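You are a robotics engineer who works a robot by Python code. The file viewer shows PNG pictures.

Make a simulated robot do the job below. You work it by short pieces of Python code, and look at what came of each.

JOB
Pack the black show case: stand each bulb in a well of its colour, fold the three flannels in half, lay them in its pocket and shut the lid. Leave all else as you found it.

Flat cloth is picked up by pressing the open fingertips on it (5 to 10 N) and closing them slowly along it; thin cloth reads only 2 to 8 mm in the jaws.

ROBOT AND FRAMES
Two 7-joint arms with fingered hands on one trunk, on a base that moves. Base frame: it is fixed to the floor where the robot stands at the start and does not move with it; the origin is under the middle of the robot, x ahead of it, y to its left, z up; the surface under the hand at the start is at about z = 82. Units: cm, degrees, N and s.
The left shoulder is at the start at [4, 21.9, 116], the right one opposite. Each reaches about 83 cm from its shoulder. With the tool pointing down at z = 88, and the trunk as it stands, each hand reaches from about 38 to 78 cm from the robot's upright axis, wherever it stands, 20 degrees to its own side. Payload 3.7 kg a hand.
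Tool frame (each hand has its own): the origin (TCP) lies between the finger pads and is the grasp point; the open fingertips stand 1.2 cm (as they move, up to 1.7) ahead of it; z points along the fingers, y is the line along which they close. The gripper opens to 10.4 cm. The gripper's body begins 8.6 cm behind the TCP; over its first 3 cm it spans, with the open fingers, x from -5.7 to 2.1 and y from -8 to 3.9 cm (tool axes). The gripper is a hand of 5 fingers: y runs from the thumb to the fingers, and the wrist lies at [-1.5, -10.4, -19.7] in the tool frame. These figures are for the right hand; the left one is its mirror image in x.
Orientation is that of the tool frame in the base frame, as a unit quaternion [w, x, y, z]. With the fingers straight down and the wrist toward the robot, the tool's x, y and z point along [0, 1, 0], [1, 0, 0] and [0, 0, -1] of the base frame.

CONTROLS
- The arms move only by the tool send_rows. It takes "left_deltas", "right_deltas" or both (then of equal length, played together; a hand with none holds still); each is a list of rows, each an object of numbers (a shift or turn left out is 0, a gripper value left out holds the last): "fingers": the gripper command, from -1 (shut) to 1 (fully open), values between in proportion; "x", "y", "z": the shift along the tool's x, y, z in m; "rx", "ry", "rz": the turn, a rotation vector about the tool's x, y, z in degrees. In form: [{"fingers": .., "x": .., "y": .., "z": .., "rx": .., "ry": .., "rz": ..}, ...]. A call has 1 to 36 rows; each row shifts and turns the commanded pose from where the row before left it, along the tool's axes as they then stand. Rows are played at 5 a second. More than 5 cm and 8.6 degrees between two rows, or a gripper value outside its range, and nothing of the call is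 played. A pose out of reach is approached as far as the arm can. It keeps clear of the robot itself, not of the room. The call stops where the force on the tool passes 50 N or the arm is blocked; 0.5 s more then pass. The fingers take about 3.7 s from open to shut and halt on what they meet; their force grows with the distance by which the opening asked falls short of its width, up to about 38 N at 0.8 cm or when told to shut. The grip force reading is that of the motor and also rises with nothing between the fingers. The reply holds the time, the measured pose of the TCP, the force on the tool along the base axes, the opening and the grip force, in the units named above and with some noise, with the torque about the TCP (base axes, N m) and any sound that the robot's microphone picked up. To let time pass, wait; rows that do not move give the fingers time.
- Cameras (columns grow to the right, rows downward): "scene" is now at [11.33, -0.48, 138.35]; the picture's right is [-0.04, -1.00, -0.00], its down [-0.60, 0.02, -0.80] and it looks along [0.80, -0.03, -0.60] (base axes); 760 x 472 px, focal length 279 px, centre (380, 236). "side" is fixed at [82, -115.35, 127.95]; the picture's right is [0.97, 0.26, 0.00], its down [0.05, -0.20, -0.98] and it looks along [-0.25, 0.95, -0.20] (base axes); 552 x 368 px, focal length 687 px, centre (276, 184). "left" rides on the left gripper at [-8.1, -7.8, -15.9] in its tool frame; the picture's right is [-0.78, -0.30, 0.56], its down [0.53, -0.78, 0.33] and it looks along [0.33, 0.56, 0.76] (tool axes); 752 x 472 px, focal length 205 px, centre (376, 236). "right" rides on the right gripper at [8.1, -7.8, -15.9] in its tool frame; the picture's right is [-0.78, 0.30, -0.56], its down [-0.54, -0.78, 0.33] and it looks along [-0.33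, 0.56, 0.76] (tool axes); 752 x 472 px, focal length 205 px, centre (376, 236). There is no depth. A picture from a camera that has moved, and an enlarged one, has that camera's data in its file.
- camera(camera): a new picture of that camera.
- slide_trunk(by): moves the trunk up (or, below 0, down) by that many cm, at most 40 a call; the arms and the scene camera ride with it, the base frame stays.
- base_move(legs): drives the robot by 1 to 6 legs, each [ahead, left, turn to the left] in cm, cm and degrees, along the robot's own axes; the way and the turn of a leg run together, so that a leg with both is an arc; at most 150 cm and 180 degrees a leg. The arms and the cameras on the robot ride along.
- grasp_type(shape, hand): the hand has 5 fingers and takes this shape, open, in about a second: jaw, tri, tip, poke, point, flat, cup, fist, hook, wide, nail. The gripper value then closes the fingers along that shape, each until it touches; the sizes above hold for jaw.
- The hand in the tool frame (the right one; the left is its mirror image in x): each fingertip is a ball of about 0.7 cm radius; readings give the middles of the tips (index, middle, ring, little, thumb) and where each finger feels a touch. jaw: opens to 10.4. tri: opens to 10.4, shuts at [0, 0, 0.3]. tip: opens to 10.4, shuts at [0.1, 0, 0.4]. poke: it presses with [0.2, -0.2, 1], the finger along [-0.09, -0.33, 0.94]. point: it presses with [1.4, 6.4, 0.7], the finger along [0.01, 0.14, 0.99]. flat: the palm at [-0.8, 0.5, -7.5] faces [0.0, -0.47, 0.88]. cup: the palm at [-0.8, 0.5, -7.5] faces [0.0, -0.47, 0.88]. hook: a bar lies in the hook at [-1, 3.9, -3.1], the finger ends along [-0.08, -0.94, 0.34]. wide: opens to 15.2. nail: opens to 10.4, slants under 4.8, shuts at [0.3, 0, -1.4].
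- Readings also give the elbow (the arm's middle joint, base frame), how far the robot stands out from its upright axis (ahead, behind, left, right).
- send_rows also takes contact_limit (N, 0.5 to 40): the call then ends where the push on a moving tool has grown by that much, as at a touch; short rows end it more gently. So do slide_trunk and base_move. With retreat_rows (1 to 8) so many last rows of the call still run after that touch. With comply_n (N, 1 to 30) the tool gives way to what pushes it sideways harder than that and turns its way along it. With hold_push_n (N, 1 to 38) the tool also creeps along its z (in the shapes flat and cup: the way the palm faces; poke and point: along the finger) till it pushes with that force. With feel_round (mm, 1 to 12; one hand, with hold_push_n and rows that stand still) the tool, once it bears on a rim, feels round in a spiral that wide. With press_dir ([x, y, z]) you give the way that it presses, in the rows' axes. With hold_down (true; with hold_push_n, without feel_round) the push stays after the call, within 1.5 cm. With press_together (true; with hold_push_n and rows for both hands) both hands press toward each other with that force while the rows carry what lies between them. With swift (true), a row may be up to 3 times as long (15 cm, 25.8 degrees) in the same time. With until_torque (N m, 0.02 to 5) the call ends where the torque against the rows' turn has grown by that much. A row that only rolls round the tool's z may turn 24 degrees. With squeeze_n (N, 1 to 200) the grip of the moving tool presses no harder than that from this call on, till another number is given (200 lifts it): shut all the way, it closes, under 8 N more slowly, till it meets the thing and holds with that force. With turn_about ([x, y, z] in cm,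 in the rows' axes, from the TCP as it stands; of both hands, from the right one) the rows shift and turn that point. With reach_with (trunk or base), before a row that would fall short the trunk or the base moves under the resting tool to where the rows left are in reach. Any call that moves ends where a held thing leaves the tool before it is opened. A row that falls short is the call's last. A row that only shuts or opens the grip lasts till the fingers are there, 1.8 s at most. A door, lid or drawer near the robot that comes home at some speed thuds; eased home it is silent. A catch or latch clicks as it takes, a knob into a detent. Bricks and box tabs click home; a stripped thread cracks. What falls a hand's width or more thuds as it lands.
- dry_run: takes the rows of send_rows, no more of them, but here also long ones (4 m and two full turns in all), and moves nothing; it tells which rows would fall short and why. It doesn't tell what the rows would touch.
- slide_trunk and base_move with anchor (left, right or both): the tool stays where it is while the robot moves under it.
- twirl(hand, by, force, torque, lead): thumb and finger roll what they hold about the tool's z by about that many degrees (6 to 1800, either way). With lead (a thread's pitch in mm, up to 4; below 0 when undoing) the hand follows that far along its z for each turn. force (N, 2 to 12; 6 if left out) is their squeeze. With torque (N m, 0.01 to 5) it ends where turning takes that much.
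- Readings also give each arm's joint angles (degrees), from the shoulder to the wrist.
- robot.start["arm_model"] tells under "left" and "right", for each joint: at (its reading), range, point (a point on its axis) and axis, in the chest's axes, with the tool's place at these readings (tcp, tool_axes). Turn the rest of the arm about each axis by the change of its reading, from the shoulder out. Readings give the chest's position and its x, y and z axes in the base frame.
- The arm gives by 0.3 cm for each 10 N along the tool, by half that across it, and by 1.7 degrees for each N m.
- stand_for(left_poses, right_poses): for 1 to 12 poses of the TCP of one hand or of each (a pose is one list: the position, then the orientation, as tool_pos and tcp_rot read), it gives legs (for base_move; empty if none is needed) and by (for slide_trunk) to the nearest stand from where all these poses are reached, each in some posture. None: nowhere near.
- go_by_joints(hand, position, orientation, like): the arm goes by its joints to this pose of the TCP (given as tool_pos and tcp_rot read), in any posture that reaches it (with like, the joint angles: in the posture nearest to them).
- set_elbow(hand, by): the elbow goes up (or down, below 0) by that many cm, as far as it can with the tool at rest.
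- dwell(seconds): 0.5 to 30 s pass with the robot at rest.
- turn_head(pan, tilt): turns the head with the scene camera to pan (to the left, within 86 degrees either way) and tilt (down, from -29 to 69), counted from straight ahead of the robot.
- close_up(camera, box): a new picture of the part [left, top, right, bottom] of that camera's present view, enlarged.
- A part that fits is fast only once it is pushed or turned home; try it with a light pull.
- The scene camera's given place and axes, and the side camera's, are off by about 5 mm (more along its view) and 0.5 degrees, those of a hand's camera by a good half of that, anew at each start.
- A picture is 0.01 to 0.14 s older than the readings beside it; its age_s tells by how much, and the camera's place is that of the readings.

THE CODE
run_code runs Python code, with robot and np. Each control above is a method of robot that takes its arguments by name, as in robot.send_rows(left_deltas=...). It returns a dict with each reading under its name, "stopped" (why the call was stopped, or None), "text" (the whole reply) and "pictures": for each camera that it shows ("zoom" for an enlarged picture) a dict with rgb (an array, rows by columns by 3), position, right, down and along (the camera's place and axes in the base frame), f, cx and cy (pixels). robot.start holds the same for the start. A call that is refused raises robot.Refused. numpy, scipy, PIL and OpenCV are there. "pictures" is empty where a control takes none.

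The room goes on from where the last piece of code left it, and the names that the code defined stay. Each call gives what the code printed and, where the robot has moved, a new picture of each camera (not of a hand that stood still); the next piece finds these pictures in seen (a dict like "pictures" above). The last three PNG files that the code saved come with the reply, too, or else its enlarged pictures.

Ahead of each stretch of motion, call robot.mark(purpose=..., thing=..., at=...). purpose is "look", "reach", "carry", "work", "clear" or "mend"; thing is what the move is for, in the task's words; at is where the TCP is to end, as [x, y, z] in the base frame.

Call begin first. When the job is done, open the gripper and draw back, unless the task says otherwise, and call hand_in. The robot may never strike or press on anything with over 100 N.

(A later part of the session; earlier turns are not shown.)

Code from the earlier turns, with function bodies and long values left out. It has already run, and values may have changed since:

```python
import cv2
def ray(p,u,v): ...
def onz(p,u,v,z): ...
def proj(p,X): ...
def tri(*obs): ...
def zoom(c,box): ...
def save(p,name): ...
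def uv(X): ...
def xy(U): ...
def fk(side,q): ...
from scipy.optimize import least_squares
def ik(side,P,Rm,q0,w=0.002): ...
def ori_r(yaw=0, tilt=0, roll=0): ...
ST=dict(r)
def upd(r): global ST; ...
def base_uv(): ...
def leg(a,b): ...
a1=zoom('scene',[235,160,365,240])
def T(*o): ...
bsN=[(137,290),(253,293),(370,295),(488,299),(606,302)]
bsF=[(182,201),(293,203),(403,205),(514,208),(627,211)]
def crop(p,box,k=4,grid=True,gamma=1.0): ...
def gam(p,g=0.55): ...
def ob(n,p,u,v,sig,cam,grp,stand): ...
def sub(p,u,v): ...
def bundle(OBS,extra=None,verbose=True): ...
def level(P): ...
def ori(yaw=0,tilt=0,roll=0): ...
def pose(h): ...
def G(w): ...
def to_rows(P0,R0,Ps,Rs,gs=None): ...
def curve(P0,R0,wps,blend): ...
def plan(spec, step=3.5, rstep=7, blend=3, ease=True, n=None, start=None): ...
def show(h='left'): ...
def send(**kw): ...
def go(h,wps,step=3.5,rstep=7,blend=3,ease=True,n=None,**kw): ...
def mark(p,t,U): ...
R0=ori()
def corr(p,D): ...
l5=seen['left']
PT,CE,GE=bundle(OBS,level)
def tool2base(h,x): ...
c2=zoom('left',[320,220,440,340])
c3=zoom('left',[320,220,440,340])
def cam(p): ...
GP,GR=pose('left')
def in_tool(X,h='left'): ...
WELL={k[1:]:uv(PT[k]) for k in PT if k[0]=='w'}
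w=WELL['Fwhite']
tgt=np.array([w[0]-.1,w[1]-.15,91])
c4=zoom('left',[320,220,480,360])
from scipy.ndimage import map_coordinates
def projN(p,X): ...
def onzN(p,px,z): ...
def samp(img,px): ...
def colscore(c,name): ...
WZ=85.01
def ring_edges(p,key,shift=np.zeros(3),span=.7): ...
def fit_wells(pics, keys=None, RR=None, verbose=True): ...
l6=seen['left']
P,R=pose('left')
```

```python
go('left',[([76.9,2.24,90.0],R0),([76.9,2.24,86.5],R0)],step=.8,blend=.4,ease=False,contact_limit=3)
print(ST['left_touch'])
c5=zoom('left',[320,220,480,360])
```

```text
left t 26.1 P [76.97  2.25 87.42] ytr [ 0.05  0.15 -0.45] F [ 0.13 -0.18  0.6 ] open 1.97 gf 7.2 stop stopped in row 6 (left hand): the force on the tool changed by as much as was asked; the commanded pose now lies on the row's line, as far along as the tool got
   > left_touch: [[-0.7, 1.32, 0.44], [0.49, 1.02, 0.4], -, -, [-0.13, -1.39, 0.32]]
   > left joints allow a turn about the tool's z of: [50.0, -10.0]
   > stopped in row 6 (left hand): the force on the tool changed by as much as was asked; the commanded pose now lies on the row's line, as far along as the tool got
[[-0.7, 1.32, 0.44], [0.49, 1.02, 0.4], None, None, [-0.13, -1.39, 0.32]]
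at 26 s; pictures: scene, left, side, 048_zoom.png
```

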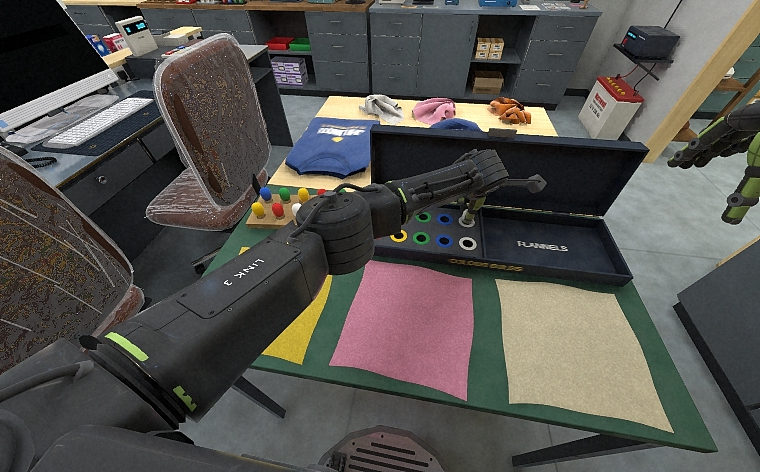

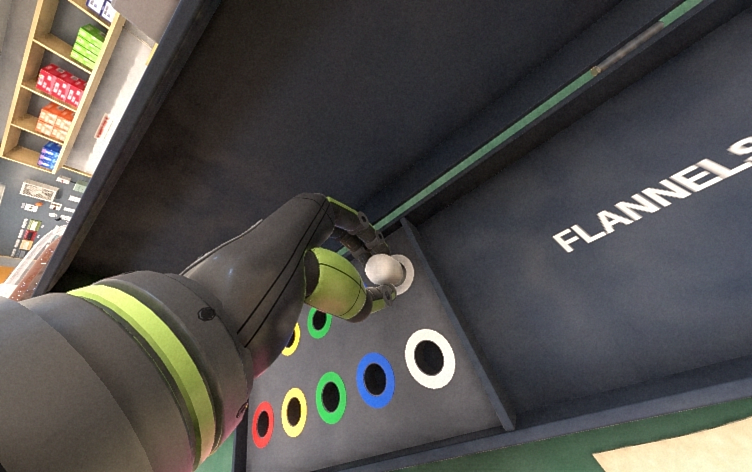

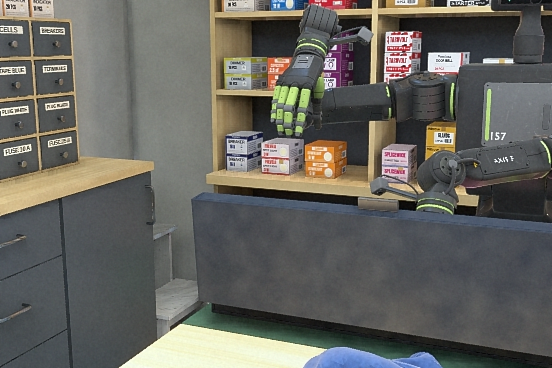

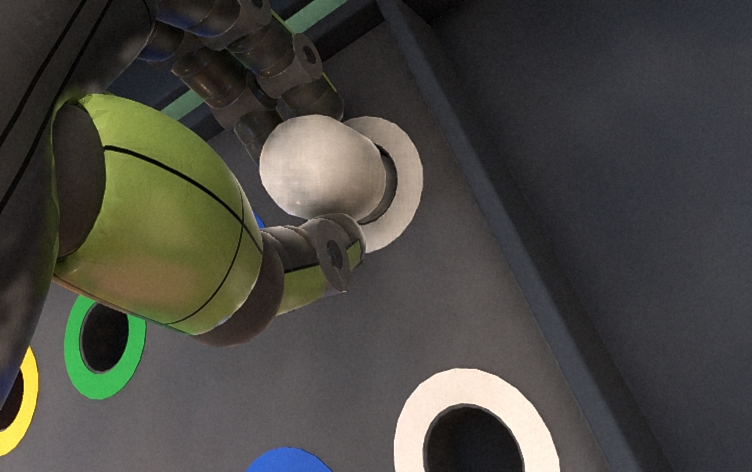

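```python
scn=corr(a1,CE['scene']+GE['s4'])
BULB={}
for i in range(5):
    BULB[f'N{i}']=uv(onz(scn,*bsN[4-i],86.48));BULB[f'F{i}']=uv(onz(scn,*bsF[4-i],86.48))
print(BULB)
BC=dict(N0='white',N1='blue',N2='white',N3='red',N4='yellow',F0='green',F1='red',F2='yellow',F3='green',F4='blue')
OFFR=np.array([-.2,-.22,0.])
WO=4.7
def bulb_px(p,name,X):
    img=np.asarray(p['rgb']).astype(float);img=cv2.GaussianBlur(img,(0,0),1.2);mx=img.max(-1)+1;mn=img.min(-1);r_,g,b=img[...,0],img[...,1],img[...,2]
    m={'white':((mx-mn)/mx<.3)&(mx>85),'blue':(b-np.maximum(r_,g))/mx>.2,'green':((g-np.maximum(r_,b))/mx>.3)&(r_/mx<.5),'red':(r_-np.maximum(g,b))/mx>.5,'yellow':((g-b)/mx>.55)&(r_>g)}[name].astype(np.uint8)
    m=cv2.morphologyEx(m,cv2.MORPH_CLOSE,np.ones((7,7),np.uint8));m=cv2.morphologyEx(m,cv2.MORPH_OPEN,cv2.getStructuringElement(cv2.MORPH_ELLIPSE,(25,25)))
    n,lab,st,ce=cv2.connectedComponentsWithStats(m);e=proj(cam(p),X)
    k=1+np.argmin(np.linalg.norm(ce[1:]-e,axis=1));cn=max(cv2.findContours((lab==k).astype(np.uint8),0,1)[0],key=len)
    M=cv2.moments(cv2.convexHull(cn));c=np.array([M['m10']/M['m00'],M['m01']/M['m00']])+.5
    vis=np.asarray(p['rgb']).astype(np.uint8).copy();cv2.drawContours(vis,[cn],0,(255,0,255),1);cv2.circle(vis,tuple(int(x) for x in c),3,(255,0,255),-1)
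    return c,M['m00'],vis
print(bulb_px(c2,'white',PT['bN0'])[:2])
def release_and_reach(k):
    P,R=pose('left');b=BULB[k]+OFFR
    mark('clear','bulb in its well',[P[0],P[1],93])
    send(left_deltas=[dict(fingers=G(WO))])
    mark('reach',BC[k]+' bulb',[b[0],b[1],86.9])
    wp=[([P[0],P[1],92.8],R0)]
    if b[1]<2.5 or P[1]<3: wp.append(([104.5 if b[1]<2.5 else 101,max(4,min(P[1],b[1])),92.8],R0))
    wp+=[([b[0],b[1],92.8],R0),([b[0],b[1],86.9],R0)]
    go('left',wp,blend=2.6)
    return look_bulb(k)
def look_bulb(k):
    p=zoom('left',[320,220,440,340]);c,A,vis=bulb_px(p,BC[k],xy(BULB[k]));X=onz(cam(p),*c,86.48)
    print('bulb',k,'px',c,'area',A,'in tool',in_tool(X),'told',uv(X),'vs model',uv(X)-BULB[k]);save(vis,'bulb.png');return uv(X),A
B,A=release_and_reach('N1')
```

```text
{'N0': array([110.53,   5.2 ,  86.48]), 'F0': array([111.25,  -1.11,  86.48]), 'N1': array([115.87,   5.86,  86.48]), 'F1': array([116.66,  -0.47,  86.48]), 'N2': array([121.26,   6.45,  86.48]), 'F2': array([122.02,   0.16,  86.48]), 'N3': array([126.6 ,   7.18,  86.48]), 'F3': array([127.33,   0.85,  86.48]), 'N4': array([131.95,   7.83,  86.48]), 'F4': array([132.71,   1.55,  86.48])}
(array([384.83, 194.12]), 12820.5)
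left t 27.6 P [76.96  2.26 87.38] ytr [-0.06  0.14 -0.33] F [-0.1  -0.01  0.3 ] open 4.72 gf 0.0 stop None
   > left_mean force: [-0.01, -0.01, 0.57]
   > right_mean force: [-0.12, 0.03, -0.15]
   > left joints allow a turn about the tool's z of: [50.0, -10.0]
left t 31.8 P [115.66   5.85  86.97] ytr [0.4  0.22 0.13] F [0.3  0.04 0.5 ] open 4.72 gf 0.1 stop None
   > left joints allow a turn about the tool's z of: [90.0, -110.0]
bulb N1 px [383.2  187.12] area 12357.0 in tool [0.23 0.46 0.49] told [115.9    5.39  86.48] vs model [ 0.03 -0.47  0.  ]
at 32 s; pictures: scene, left, side, bulb.png
```

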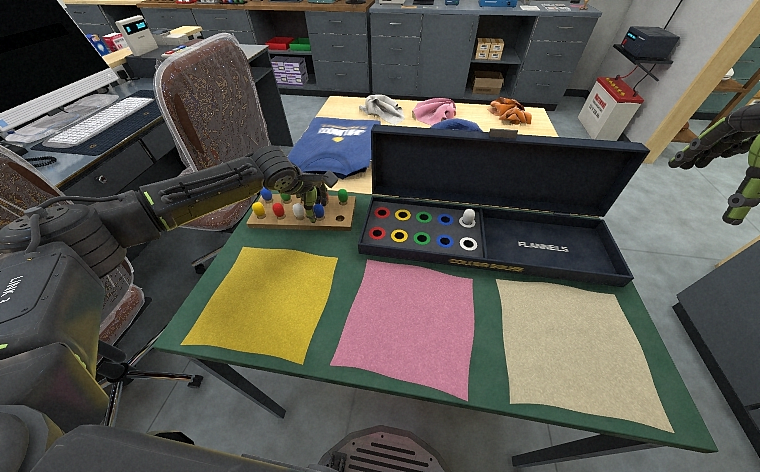

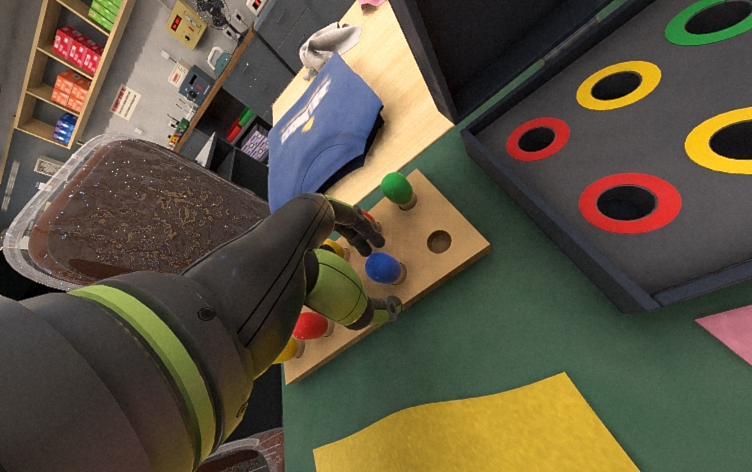

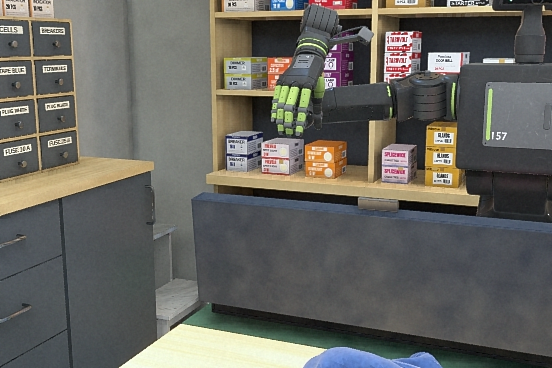

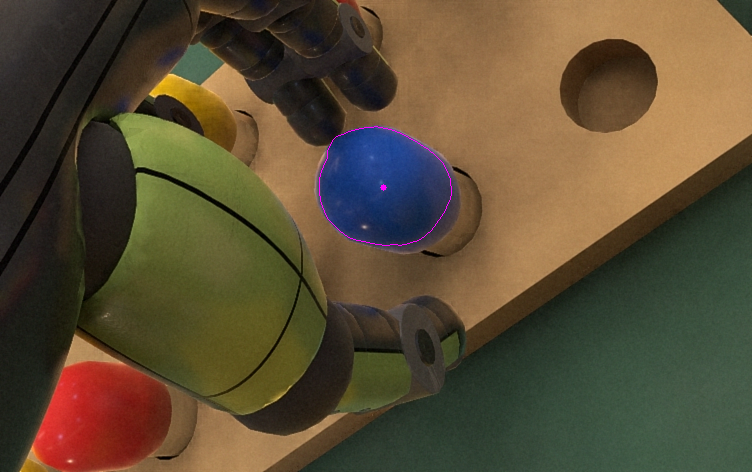

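```python
_d=np.random.default_rng(0).normal(size=(4000,3));_d/=np.linalg.norm(_d,axis=1)[:,None]
def sil(p,X,r=1.38,h=.55):
    pts=X+_d*r+np.outer(np.sign(_d[:,2])*h,[0,0,1]);px,_=projN(p,pts)
    hull=cv2.convexHull(px.astype(np.float32))[:,0];c=projN(p,X[None])[0][0]
    a=np.arctan2(*(hull-c).T[::-1]);o=np.argsort(a);A=np.linspace(-np.pi,np.pi,72,endpoint=False)
    rad=np.interp(A,a[o],np.linalg.norm(hull-c,axis=1)[o],period=2*np.pi);return c,np.c_[np.cos(A),np.sin(A)],rad
def fit_bulb(p,X,r=1.38,h=.55,rng=24):
    q=cam(p);c,n,rad=sil(q,X,r,h);img=cv2.GaussianBlur(np.asarray(p['rgb']).astype(np.float32),(0,0),1.0)
    dx,dy=np.meshgrid(np.arange(-rng,rng+1,1.),np.arange(-rng,rng+1,1.));D=np.c_[dx.ravel(),dy.ravel()]
    base=c+n*rad[:,None];e=np.linalg.norm(samp(img,D[:,None]+base+2*n)-samp(img,D[:,None]+base-2*n),axis=-1)
    sc_=np.sqrt(np.minimum(e,60)).mean(1);k=sc_.argmax()
    vis=np.asarray(p['rgb']).astype(np.uint8).copy()
    for b in base+D[k]: cv2.circle(vis,(int(b[0]),int(b[1])),1,(255,0,255),-1)
    return c+D[k],sc_[k],vis
pb=zoom('left',[320,220,440,340])
best=[]
for r_ in (1.3,1.35,1.4,1.45):
    for h_ in (.4,.5,.6,.7): best.append((fit_bulb(c2,xy([110.4,4.95,86.48]),r_,h_,10)[1]+fit_bulb(pb,xy([115.8,5.6,86.48]),r_,h_,10)[1],r_,h_))
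print(sorted(best)[-3:]);_,BR,BH=max(best)
print(fit_bulb(c2,xy([110.4,4.95,86.48]),BR,BH)[:2])
def look_bulb(k):
    p=zoom('left',[320,220,440,340]);c,A,vis=fit_bulb(p,xy(BULB[k]+OFFR),BR,BH);X=onz(cam(p),*c,86.48)
    print('bulb',k,'px',c,'score',A,'in tool',in_tool(X),'told',uv(X),'vs model',uv(X)-BULB[k]);save(vis,'bulb.png');return uv(X),A
B,A=look_bulb('N1')
```

```text
[(np.float64(13.157402074397844), 1.4, 0.7), (np.float64(13.378238810276962), 1.35, 0.7), (np.float64(13.38588914442651), 1.4, 0.6)]
(array([392.42, 197.38]), np.float64(6.831654291375771))
bulb N1 px [389.81 190.56] score 6.689988900847043 in tool [0.1  0.29 0.49] told [115.76   5.56  86.48] vs model [-0.11 -0.3   0.  ]
at 32 s; pictures: bulb.png
```

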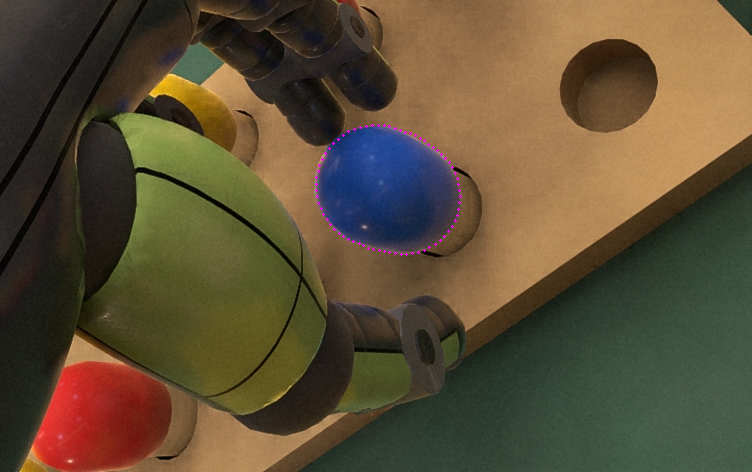

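```python
rr=robot.camera(camera='left');print([k for k in rr])
def refresh():
    rr=robot.camera(camera='side')
    if 'left_tool_pos' in rr: upd(rr)
refresh();show()
def grab(B):
    P,R=pose('left');d=R.T@(np.array([B[0]+.02,B[1]+.04,86.92])-P)/100
    row=dict(x=float(d[0]),y=float(d[1]),z=float(d[2])) if np.linalg.norm(d[:2])>.001 else {}
    send(left_deltas=[dict(row,fingers=-1),{}] if not row else [dict(row,fingers=-1),dict(fingers=-1),{}],squeeze_n=8)
    for i in range(3):
        t=ST.get('left_touch')
        if t and t[4] and (t[0] or t[1]) and ST['left_finger_force']>4: break
        send(left_deltas=[dict(fingers=-1),{}])
    return t and t[4] and (t[0] or t[1])
def woff(w): return np.array([np.interp(w[0],[77,110],[-.17,-.1]),np.interp(w[0],[77,110],[.11,-.26]),0])
def carry(k,wk):
    P,R=pose('left');w=WELL[wk]+woff(WELL[wk]);H=94.4
    mark('carry',BC[k]+' bulb',[w[0],w[1],87.4])
    wp=[([P[0],P[1],H],R0)]
    if P[1]<2.5 and w[1]<4: wp.append(([105.5,3.6,H],R0))
    wp+=[([w[0],w[1],H],R0),([w[0],w[1],90.6],R0)]
    go('left',wp,blend=2.6)
    p=zoom('left',[300,200,500,400]);refresh();sh=fit_wells([p],RR=2.052);P,R=pose('left')
    c,A,vis=fit_bulb(p,xy(P-[0,0,.45]),BR,BH,rng=10);b=uv(onz(cam(p),*c,P[2]-.45));print('held bulb off',b-P,A);save(vis,'held.png')
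    t=WELL[wk]+sh-(b-P);print('target',t[:2],'move',(t-P)[:2]);return t
def insert(t):
    r=go('left',[([t[0],t[1],89.9],R0),([t[0],t[1],86.8],R0)],step=.8,blend=.3,ease=False,contact_limit=2.5)
    return pose('left')[0][2]<87.75
if grab(B): t=carry('N1','Fblue')
```

```text
['stopped', 'text', 'taken', 'pictures']
left t 31.8 P [115.66   5.85  86.97] ytr [0.4  0.22 0.13] F [0.3  0.04 0.5 ] open 4.72 gf 0.1 stop None
left t 32.8 P [115.77   5.55  86.87] ytr [0.4  0.22 0.13] F [ 0.34 -0.25  0.6 ] open 2.16 gf 0.1 stop None
   > left_mean force: [0.22, -0.37, 0.17]
   > left_touch: [[-0.74, 1.33, 0.38], -, -, -, [-0.15, -1.4, 0.42]]
   > right_mean force: [-0.14, 0.1, 0.2]
   > left joints allow a turn about the tool's z of: [80.0, -110.0]
left t 33.7 P [115.78   5.56  86.9 ] ytr [0.52 0.22 0.13] F [ 0.34 -0.25  0.7 ] open 1.73 gf 5.6 stop None
   > left_mean force: [0.22, -0.34, 0.52]
   > left_touch: [[-0.79, 1.44, 0.52], [0.49, 1.07, 0.41], -, -, [-0.01, -1.34, 0.36]]
   > right_mean force: [-0.14, 0.11, 0.2]
   > left joints allow a turn about the tool's z of: [80.0, -110.0]
left t 37.8 P [82.56  2.29 90.7 ] ytr [-0.18 -0.1  -0.24] F [-0.07 -0.21  0.4 ] open 1.86 gf 5.4 stop None
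   > left_touch: [[-0.76, 1.32, 0.46], [0.45, 1.11, 0.36], -, -, [-0.12, -1.3, 0.34]]
   > left joints allow a turn about the tool's z of: [60.0, -30.0]
shift [-0.18  0.07  0.03] R 2.053 rms 0.007 [('Fblue', 43), ('Fgreen', 16), ('Fred', 60), ('Fwhite', 49), ('Fyellow', 34), ('Nblue', 60), ('Ngreen', 50), ('Nred', 28), ('Nwhite', 60), ('Nyellow', 38)]
held bulb off [ 0.01 -0.1  -0.45] 6.227148292527676
target [82.48  2.32] move [-0.08  0.03]
at 38 s; pictures: scene, left, side, held.png
```

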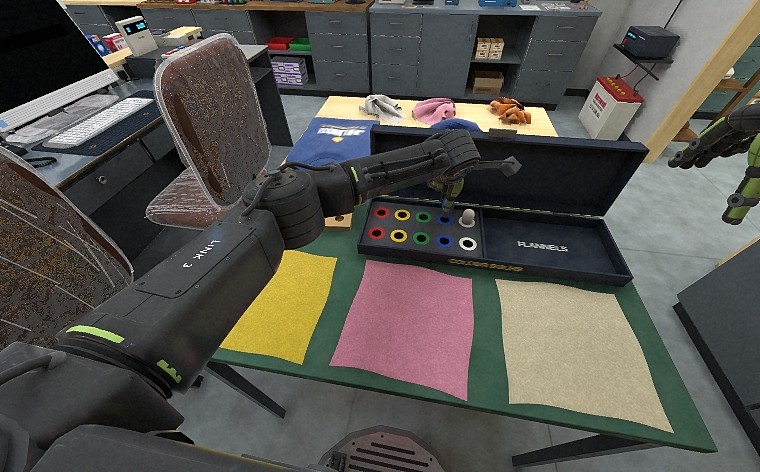

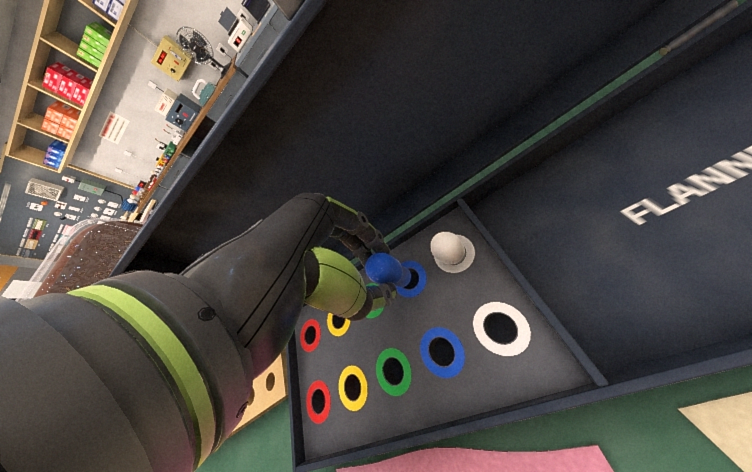

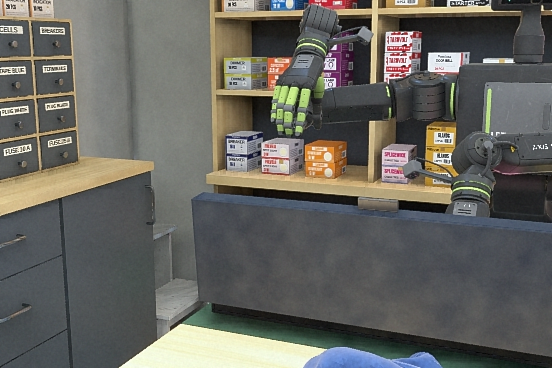

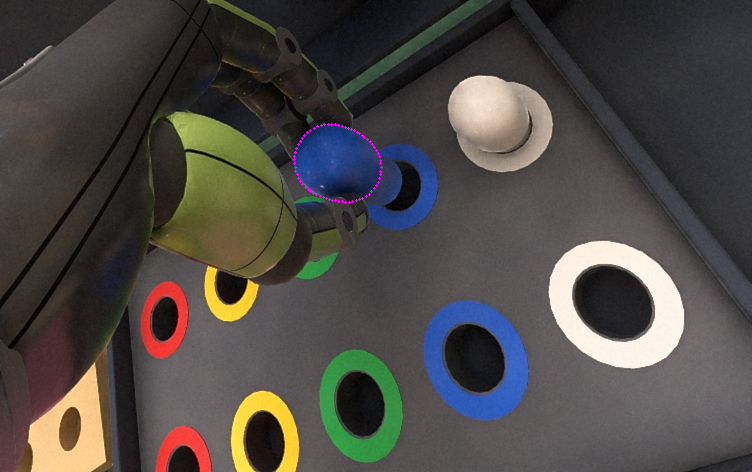

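```python
def grab(B):
    P,R=pose('left');d=R.T@(np.array([B[0]+.02,B[1]+.04,86.92])-P)/100
    rows=[dict(x=float(d[0]),y=float(d[1]),z=float(d[2]),fingers=G(3.9))] if np.linalg.norm(d[:2])>.001 else []
    send(left_deltas=rows+[dict(fingers=-1),{}],squeeze_n=8)
    for i in range(3):
        t=ST.get('left_touch')
        if t and t[4] and (t[0] or t[1]) and ST['left_finger_force']>4: return True
        send(left_deltas=[dict(fingers=-1),{}])
    return False
if insert(t): B,A=release_and_reach('F0')
```

```text
left t 40.0 P [82.42  2.36 87.37] ytr [-0.06 -0.26  0.44] F [ 0.68 -1.22  1.4 ] open 1.86 gf 7.2 stop stopped in row 5 (left hand): the force on the tool changed by as much as was asked; the commanded pose now lies on the row's line, as far along as the tool got
   > left_touch: [[-0.78, 1.42, 0.42], [0.53, 1.05, 0.45], -, -, [-0.03, -1.29, 0.28]]
   > left joints allow a turn about the tool's z of: [60.0, -30.0]
   > stopped in row 5 (left hand): the force on the tool changed by as much as was asked; the commanded pose now lies on the row's line, as far along as the tool got
left t 41.3 P [82.44  2.38 87.33] ytr [-0.06 -0.26  0.44] F [ 0.23 -0.17  0.3 ] open 4.81 gf 0.0 stop None
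   > left_mean force: [0.31, -0.64, 0.74]
   > right_mean force: [-0.09, 0.01, -0.07]
   > left joints allow a turn about the tool's z of: [60.0, -30.0]
left t 45.2 P [110.96  -1.36  86.79] ytr [-0.06 -0.22 -0.13] F [ 0.23 -0.17  0.  ] open 4.81 gf 0.2 stop None
   > left joints allow a turn about the tool's z of: [50.0, -70.0]
bulb F0 px [384.65 194.05] score 5.685550687200843 in tool [0.12 0.15 0.31] told [111.07  -1.5   86.48] vs model [-0.18 -0.4   0.  ]
at 45 s; pictures: scene, left, side, bulb.png
```

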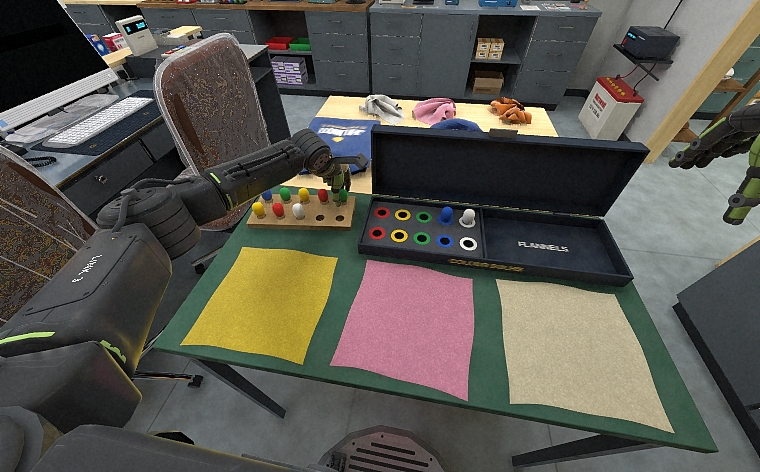

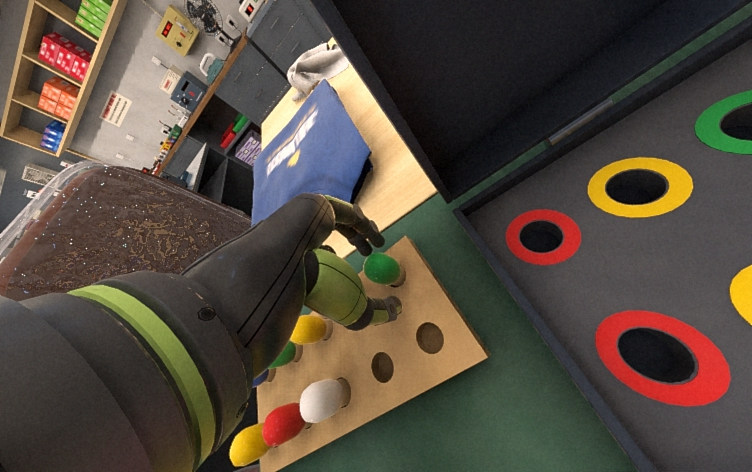

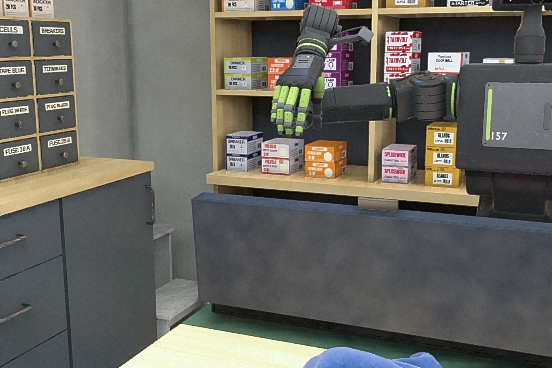

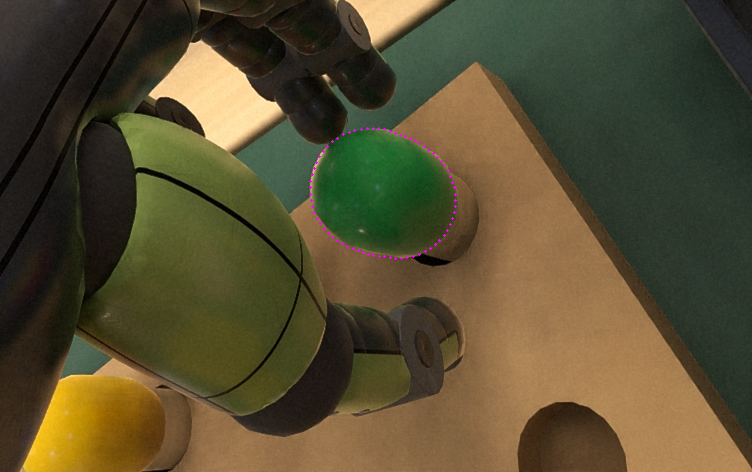

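```python
OFFR=np.array([-.15,-.32,0.])
def cycle(k,wk,nxt):
    global B,A,t
    P=pose('left')[0]
    assert A>4.8 and np.linalg.norm((B-P)[:2])<.7,'bulb fit'
    assert grab(B),'grip'
    t=carry(k,wk);P=pose('left')[0]
    assert ST['stopped'] is None and ST.get('left_touch') and np.linalg.norm((t-P)[:2])<.7,'carry'
    assert insert(t),'insert'
    if nxt: B,A=release_and_reach(nxt)
cycle('F0','Fgreen','F2')
cycle('F2','Fyellow','F1')
```

```text
left t 47.7 P [111.1   -1.43  86.91] ytr [-0.06 -0.22 -0.13] F [ 0.06 -0.4   0.5 ] open 2.05 gf 6.3 stop None
   > left_mean force: [0.09, -0.24, 0.43]
   > left_touch: [[-0.8, 1.35, 0.41], [0.56, 0.93, 0.25], -, -, [-0.26, -1.36, 0.26]]
   > right_mean force: [-0.33, -0.06, 0.01]
   > left joints allow a turn about the tool's z of: [50.0, -70.0]
left t 50.6 P [88.06  2.15 90.6 ] ytr [-0.06  0.22  0.13] F [0.17 0.23 0.3 ] open 1.92 gf 8.1 stop None
   > left_touch: [[-0.76, 1.5, 0.4], [0.48, 0.96, 0.29], -, -, [-0.24, -1.24, 0.36]]
   > left joints allow a turn about the tool's z of: [70.0, -50.0]
shift [-0.2  -0.    0.04] R 2.051 rms 0.007 [('Fblue', 50), ('Fgreen', 43), ('Fred', 34), ('Fwhite', 47), ('Fyellow', 25), ('Nblue', 60), ('Ngreen', 60), ('Nred', 36), ('Nwhite', 19), ('Nyellow', 48)]
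held bulb off [-0.13 -0.2  -0.45] 5.939153260754112
target [88.19  2.36] move [0.13 0.2 ]
left t 52.8 P [88.15  2.32 87.35] ytr [ 0.05  0.26 -0.44] F [ 0.44 -0.24  1.3 ] open 2.05 gf 8.2 stop stopped in row 5 (left hand): the force on the tool changed by as much as was asked; the commanded pose now lies on the row's line, as far along as the tool got
   > left_touch: [[-0.84, 1.44, 0.25], [0.54, 0.98, 0.2], -, -, [-0.15, -1.35, 0.26]]
   > left joints allow a turn about the tool's z of: [70.0, -50.0]
   > stopped in row 5 (left hand): the force on the tool changed by as much as was asked; the commanded pose now lies on the row's line, as far along as the tool got
left t 54.3 P [88.16  2.33 87.31] ytr [-0.06  0.37 -0.32] F [ 0.03 -0.2   0.3 ] open 4.78 gf 0.0 stop None
   > left_mean force: [0.19, -0.2, 0.67]
   > right_mean force: [-0.3, 0.22, 0.07]
   > left joints allow a turn about the tool's z of: [70.0, -50.0]
left t 57.8 P [122.05  -0.07  86.95] ytr [-0.06 -0.34 -0.02] F [0.1  0.01 0.3 ] open 4.78 gf 0.0 stop None
   > left joints allow a turn about the tool's z of: [40.0, -80.0]
bulb F2 px [399.86 191.25] score 6.338153557237812 in tool [-0.21  0.08  0.47] told [121.84  -0.15  86.48] vs model [-0.18 -0.31  0.  ]
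left t 60.3 P [121.81  -0.1   86.9 ] ytr [-0.06 -0.34 -0.02] F [0.49 0.07 0.3 ] open 2.24 gf 5.1 stop None
   > left_mean force: [0.49, 0.03, 0.24]
   > left_touch: [[-0.66, 1.44, 0.39], [0.61, 1.11, 0.47], -, -, [-0.13, -1.3, 0.31]]
   > right_mean force: [-0.41, 0.03, -0.08]
   > left joints allow a turn about the tool's z of: [40.0, -80.0]
left t 63.4 P [93.6   2.02 90.56] ytr [ 0.29 -0.02  0.23] F [-0.03  0.2   0.1 ] open 2.13 gf 6.3 stop None
   > left_touch: [[-0.71, 1.33, 0.3], [0.42, 1.05, 0.41], -, -, [-0.07, -1.26, 0.26]]
   > left joints allow a turn about the tool's z of: [80.0, -60.0]
shift [-0.19 -0.06  0.05] R 2.05 rms 0.01 [('Fblue', 49), ('Fgreen', 51), ('Fred', 19), ('Fyellow', 43), ('Nblue', 19), ('Ngreen', 60), ('Nred', 46), ('Nyellow', 60)]
held bulb off [ 0.04 -0.16 -0.45] 6.644133998480424
target [93.62  2.31] move [0.02 0.29]
left t 65.6 P [93.62  2.23 87.39] ytr [-0.18  0.14 -0.33] F [ 0.55 -0.32  1.  ] open 2.16 gf 7.0 stop stopped in row 5 (left hand): the force on the tool changed by as much as was asked; the commanded pose now lies on the row's line, as far along as the tool got
   > left_touch: [[-0.68, 1.41, 0.3], [0.49, 1.09, 0.41], -, -, [-0.16, -1.27, 0.34]]
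   > left joints allow a turn about the tool's z of: [80.0, -60.0]
   > stopped in row 5 (left hand): the force on the tool changed by as much as was asked; the commanded pose now lies on the row's line, as far along as the tool got
left t 67.1 P [93.61  2.25 87.37] ytr [-0.18  0.14 -0.33] F [ 0.03 -0.2   0.2 ] open 4.78 gf 0.0 stop None
   > left_mean force: [0.18, -0.37, 0.56]
   > right_mean force: [-0.22, -0.19, -0.01]
   > left joints allow a turn about the tool's z of: [80.0, -60.0]
left t 69.9 P [116.62  -0.65  86.9 ] ytr [ 0.18 -0.13  0.22] F [ 0.21 -0.07  0.  ] open 4.78 gf 0.0 stop None
   > left joints allow a turn about the tool's z of: [50.0, -80.0]
bulb F1 px [396.22 190.12] score 6.2313568601439995 in tool [-0.14  0.15  0.42] told [116.48  -0.8   86.48] vs model [-0.18 -0.33  0.  ]
at 70 s; pictures: scene, left, side, held.png, bulb.png
```

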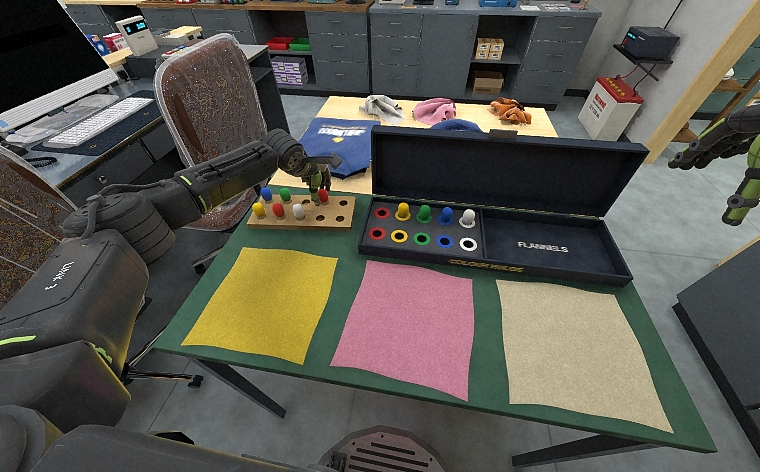

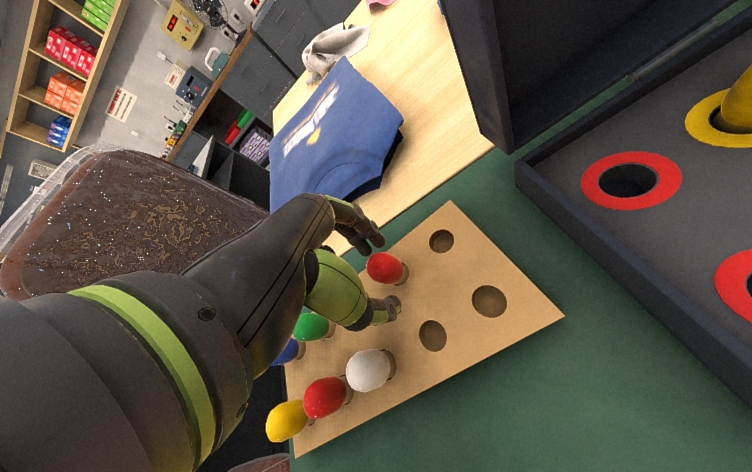

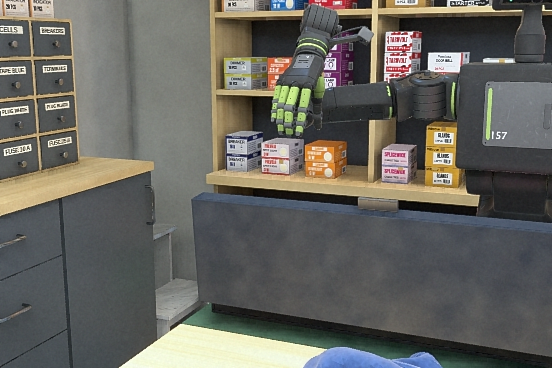

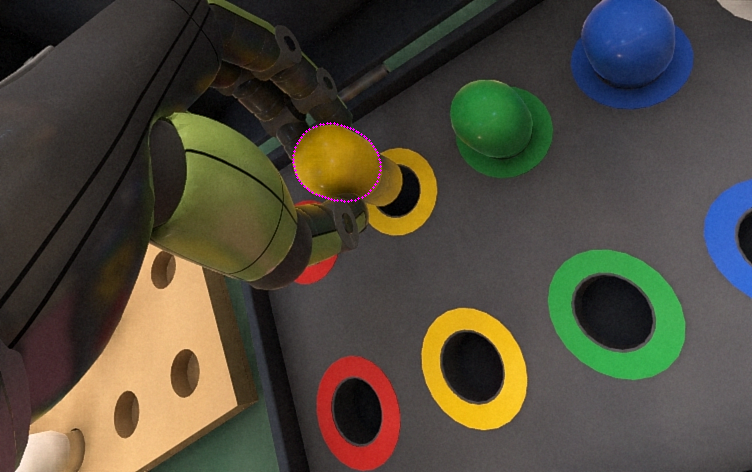

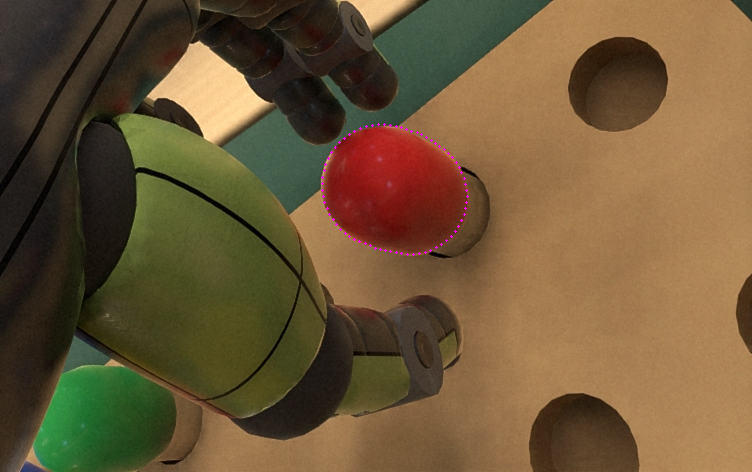

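```python
def woff(w): return np.array([-.17,np.interp(w[0],[77,110],[.11,-.22])+.14,0])
cycle('F1','Fred','N2')
cycle('N2','Nwhite',None)
d=robot.dry_run(**plan({'left':[([77,9.8,93],R0),([132.6,1.2,93],R0),([132.6,1.2,86.9],R0)]}));print(d['text'])
```

```text
left t 72.1 P [116.47  -0.78  86.96] ytr [ 0.18 -0.13  0.22] F [0.18 0.13 0.3 ] open 2.27 gf 5.5 stop None
   > left_mean force: [0.08, 0.04, 0.32]
   > left_touch: [[-0.68, 1.37, 0.42], [0.48, 1.0, 0.32], -, -, [-0.15, -1.38, 0.32]]
   > right_mean force: [-0.25, -0.25, -0.13]
   > left joints allow a turn about the tool's z of: [50.0, -80.0]
left t 74.6 P [99.24  2.25 90.6 ] ytr [-0.18  0.01 -0.11] F [-0.11  0.08  0.1 ] open 2.24 gf 5.8 stop None
   > left_touch: [[-0.81, 1.33, 0.35], [0.57, 0.97, 0.24], -, -, [-0.17, -1.45, 0.37]]
   > left joints allow a turn about the tool's z of: [80.0, -70.0]
shift [-0.18 -0.14  0.04] R 2.05 rms 0.007 [('Fgreen', 47), ('Fred', 44), ('Fyellow', 49), ('Ngreen', 22), ('Nred', 60), ('Nyellow', 60)]
held bulb off [ 0.01 -0.1  -0.45] 6.447778948268079
target [99.27  2.2 ] move [ 0.03 -0.04]
left t 76.7 P [99.27  2.17 87.4 ] ytr [-0.18  0.01 -0.11] F [ 0.37 -0.45  1.  ] open 2.21 gf 6.9 stop stopped in row 5 (left hand): the force on the tool changed by as much as was asked; the commanded pose now lies on the row's line, as far along as the tool got
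   > left_touch: [[-0.81, 1.33, 0.37], [0.49, 0.92, 0.33], -, -, [-0.22, -1.33, 0.29]]
   > left joints allow a turn about the tool's z of: [80.0, -70.0]
   > stopped in row 5 (left hand): the force on the tool changed by as much as was asked; the commanded pose now lies on the row's line, as far along as the tool got
left t 78.2 P [99.29  2.19 87.38] ytr [-0.18  0.01 -0.11] F [ 0.24 -0.27  0.3 ] open 4.78 gf 0.0 stop None
   > left_mean force: [0.25, -0.39, 0.59]
   > right_mean force: [-0.14, -0.13, -0.08]
   > left joints allow a turn about the tool's z of: [80.0, -70.0]
left t 81.1 P [121.16   6.31  86.95] ytr [ 0.29  0.01 -0.11] F [0.1  0.01 0.1 ] open 4.78 gf 0.0 stop None
   > left joints allow a turn about the tool's z of: [80.0, -120.0]
bulb N2 px [392.5  192.56] score 6.4072344419525 in tool [-0.    0.14  0.47] told [121.16   6.17  86.48] vs model [-0.11 -0.29  0.  ]
left t 83.7 P [121.17   6.22  86.92] ytr [ 0.29  0.01 -0.11] F [0.3  0.04 0.9 ] open 2.0 gf 5.7 stop None
   > left_mean force: [0.25, -0.02, 0.6]
   > left_touch: [[-0.8, 1.15, 0.39], [0.34, 0.85, 0.44], -, -, [-0.27, -1.46, 0.3]]
   > right_mean force: [-0.36, -0.37, -0.1]
   > left joints allow a turn about the tool's z of: [80.0, -110.0]
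left t 87.8 P [76.77  9.88 90.32] ytr [-0.06  0.21  0.25] F [0.27 0.24 0.5 ] open 2.08 gf 6.2 stop None
   > left_touch: [[-0.72, 1.16, 0.42], [0.36, 0.81, 0.38], -, -, [-0.17, -1.58, 0.28]]
   > left joints allow a turn about the tool's z of: [90.0, -30.0]
shift [-0.15  0.08  0.  ] R 2.058 rms 0.01 [('Fwhite', 34), ('Nblue', 14), ('Ngreen', 31), ('Nred', 34), ('Nwhite', 40), ('Nyellow', 60)]
held bulb off [-0.12  0.07 -0.45] 6.508829533961986
target [77.    9.72] move [ 0.24 -0.16]
left t 89.9 P [76.95  9.74 87.34] ytr [-0.06 -0.25  0.21] F [0.17 0.23 0.6 ] open 1.97 gf 6.8 stop stopped in row 5 (left hand): the force on the tool changed by as much as was asked; the commanded pose now lies on the row's line, as far along as the tool got
   > left_touch: [[-0.88, 1.27, 0.37], [0.46, 0.85, 0.4], -, -, [-0.13, -1.47, 0.34]]
   > left joints allow a turn about the tool's z of: [90.0, -30.0]
   > stopped in row 5 (left hand): the force on the tool changed by as much as was asked; the commanded pose now lies on the row's line, as far along as the tool got
every row is in reach
left fingertips at the last pose, as now bent (base frame): [[130.4, -19.2, 86.4], [132.2, -18.9, 86.5], [134.0, -17.5, 93.3], [135.3, -17.6, 93.8], [131.9, -15.7, 86.5]]
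at 90 s; pictures: scene, left, side, bulb.png, held.png
```

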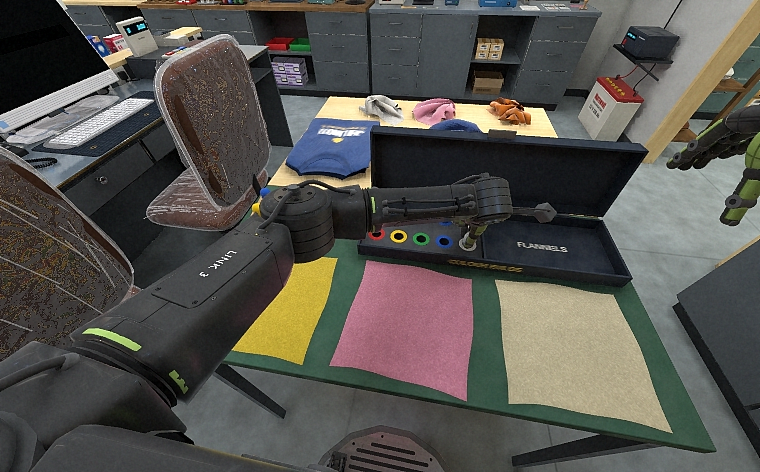

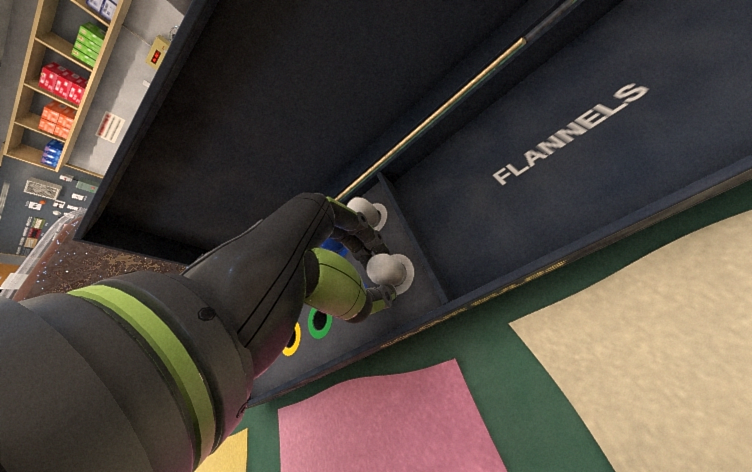

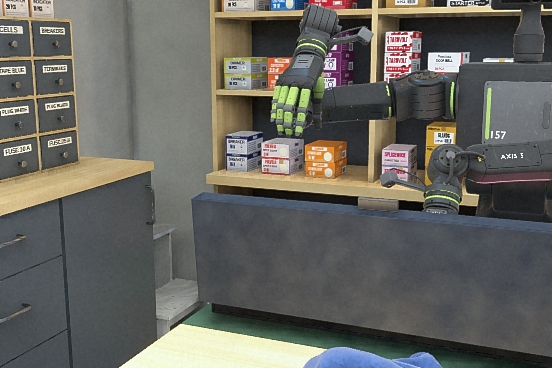

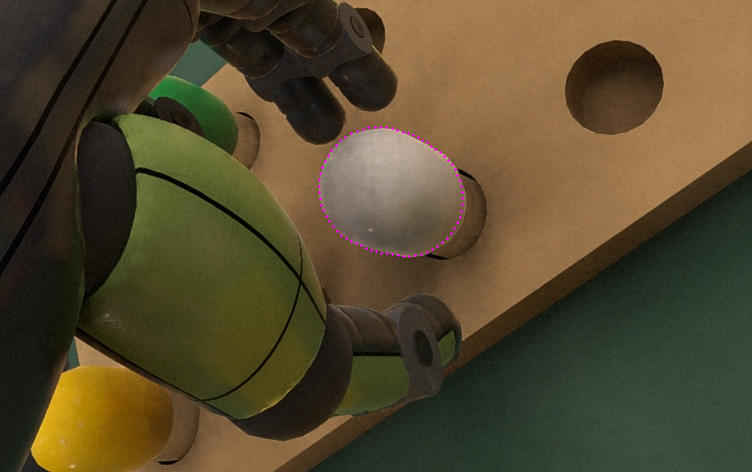

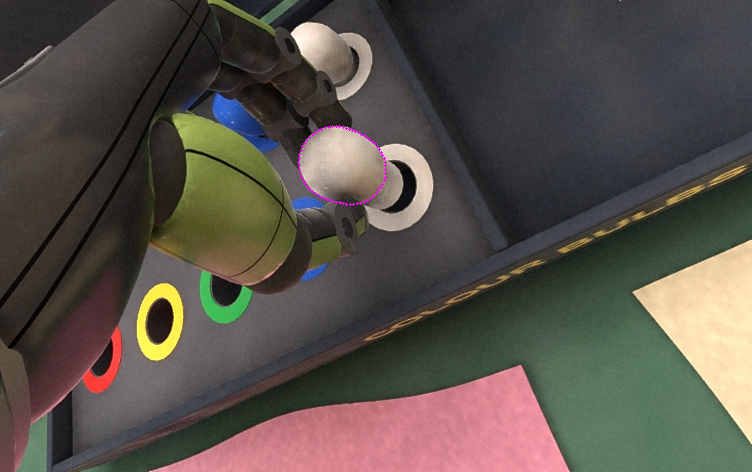

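```python
def woff(w): return np.array([-.15,np.interp(w[0],[77,110],[.11,-.22])+.05,0])
def release_and_reach(k):
    P,R=pose('left');b=BULB[k]+OFFR
    mark('clear','bulb in its well',[P[0],P[1],93])
    send(left_deltas=[dict(fingers=G(WO))])
    mark('reach',BC[k]+' bulb',[b[0],b[1],86.9])
    go('left',[([P[0],P[1],92.8],R0),([b[0],b[1],92.8],R0),([b[0],b[1],86.9],R0)],blend=2.6)
    return look_bulb(k)
B,A=release_and_reach('F4')
cycle('F4','Nblue','F3')
cycle('F3','Ngreen','N4')
```

```text
left t 91.4 P [76.97  9.74 87.34] ytr [-0.06 -0.25  0.21] F [-0.01  0.1   0.1 ] open 4.72 gf 0.1 stop None
   > left_mean force: [0.11, 0.12, 0.36]
   > right_mean force: [-0.29, -0.14, 0.14]
   > left joints allow a turn about the tool's z of: [90.0, -30.0]
left t 96.1 P [132.77   1.31  86.74] ytr [ 0.18  0.26 -0.44] F [ 0.34 -0.25  0.4 ] open 4.72 gf 0.1 stop None
   > left joints allow a turn about the tool's z of: [30.0, -80.0]
bulb F4 px [394.03 185.32] score 6.356738568506361 in tool [-0.19  0.19  0.26] told [132.58   1.12  86.48] vs model [-0.14 -0.44  0.  ]
left t 98.6 P [132.61   1.19  86.95] ytr [ 0.18  0.25 -0.33] F [ 0.42 -0.14  0.2 ] open 2.08 gf 5.9 stop None
   > left_mean force: [0.45, -0.22, 0.29]
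   > left_touch: [[-0.66, 1.19, 0.42], [0.52, 0.91, 0.38], -, -, [-0.08, -1.54, 0.32]]
   > right_mean force: [-0.26, -0.17, 0.18]
   > left joints allow a turn about the tool's z of: [30.0, -80.0]
left t 103.1 P [82.37  9.94 90.51] ytr [-0.06 -0.24  0.1 ] F [ 0.27 -0.47  0.3 ] open 2.02 gf 5.7 stop None
   > left_touch: [[-0.67, 1.16, 0.37], [0.5, 0.93, 0.45], -, -, [-0.1, -1.52, 0.31]]
   > left joints allow a turn about the tool's z of: [110.0, -60.0]
shift [-0.16  0.01  0.02] R 2.054 rms 0.01 [('Fblue', 34), ('Fwhite', 22), ('Nblue', 40), ('Ngreen', 12), ('Nred', 60), ('Nwhite', 50), ('Nyellow', 31)]
held bulb off [-0.03  0.06 -0.45] 6.062707237155496
target [82.48  9.68] move [ 0.11 -0.26]
left t 105.2 P [82.52  9.69 87.5 ] ytr [-0.06 -0.24  0.1 ] F [ 0.51 -0.03  1.8 ] open 2.08 gf 6.7 stop stopped in row 5 (left hand): the force on the tool changed by as much as was asked; the commanded pose now lies on the row's line, as far along as the tool got
   > left_touch: [[-0.72, 1.27, 0.42], [0.43, 0.94, 0.34], -, -, [-0.17, -1.49, 0.34]]
   > left joints allow a turn about the tool's z of: [100.0, -60.0]
   > stopped in row 5 (left hand): the force on the tool changed by as much as was asked; the commanded pose now lies on the row's line, as far along as the tool got
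left t 106.7 P [82.52  9.7  87.48] ytr [-0.06 -0.24  0.1 ] F [ 0.16 -0.38  0.6 ] open 4.78 gf 0.1 stop None
   > left_mean force: [0.2, -0.3, 1.03]
   > right_mean force: [-0.12, -0.05, 0.06]
   > left joints allow a turn about the tool's z of: [100.0, -60.0]
left t 111.3 P [127.21   0.46  86.96] ytr [-0.06  0.33  0.14] F [ 0.45 -0.34  0.1 ] open 4.78 gf 0.1 stop None
   > left joints allow a turn about the tool's z of: [40.0, -80.0]
bulb F3 px [393.89 198.84] score 5.894757782896743 in tool [ 0.04 -0.01  0.48] told [127.24   0.46  86.48] vs model [-0.08 -0.38  0.  ]
left t 113.6 P [127.2    0.45  86.97] ytr [-0.18  0.33  0.14] F [ 0.3  -0.66  0.5 ] open 1.86 gf 5.4 stop None
   > left_mean force: [0.36, -0.47, 0.25]
   > left_touch: [[-0.71, 1.15, 0.5], [0.48, 0.83, 0.35], -, -, [-0.05, -1.65, 0.34]]
   > right_mean force: [-0.33, -0.18, -0.14]
   > left joints allow a turn about the tool's z of: [40.0, -80.0]
left t 118.0 P [88.03  9.68 90.68] ytr [-0.06 -0.1  -0.24] F [ 0.34 -0.25 -0.2 ] open 1.92 gf 5.8 stop None
   > left_touch: [[-0.82, 0.97, 0.41], [0.52, 0.84, 0.45], -, -, [-0.01, -1.8, 0.26]]
   > left joints allow a turn about the tool's z of: [110.0, -80.0]
shift [-0.14 -0.05  0.02] R 2.056 rms 0.01 [('Fblue', 32), ('Fgreen', 31), ('Nblue', 50), ('Ngreen', 43), ('Nred', 30), ('Nwhite', 49), ('Nyellow', 19)]
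held bulb off [ 0.09  0.22 -0.45] 5.86469795037584
target [87.98  9.49] move [-0.04 -0.2 ]
left t 120.2 P [88.    9.54 87.48] ytr [ 0.29  0.12 -0.11] F [ 0.47 -0.44  1.3 ] open 1.78 gf 6.4 stop stopped in row 5 (left hand): the force on the tool changed by as much as was asked; the commanded pose now lies on the row's line, as far along as the tool got
   > left_touch: [[-0.65, 1.06, 0.49], [0.49, 0.88, 0.47], -, -, [-0.17, -1.74, 0.25]]
   > left joints allow a turn about the tool's z of: [110.0, -80.0]
   > stopped in row 5 (left hand): the force on the tool changed by as much as was asked; the commanded pose now lies on the row's line, as far along as the tool got
left t 121.7 P [88.02  9.54 87.45] ytr [ 0.29  0.12 -0.11] F [ 0.55 -0.32  0.4 ] open 4.67 gf 0.0 stop None
   > left_mean force: [0.44, -0.45, 0.68]
   > right_mean force: [-0.3, 0.02, -0.3]
   > left joints allow a turn about the tool's z of: [110.0, -80.0]
left t 126.3 P [131.86   7.48  87.01] ytr [-0.18 -0.02  0.23] F [ 0.57 -0.42  0.4 ] open 4.67 gf 0.0 stop None
   > left joints allow a turn about the tool's z of: [60.0, -120.0]
bulb N4 px [396.35 197.06] score 6.1120122941111 in tool [-0.02  0.02  0.53] told [131.84   7.46  86.48] vs model [-0.11 -0.37  0.  ]
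at 126 s; pictures: scene, left, side, held.png, bulb.png
```

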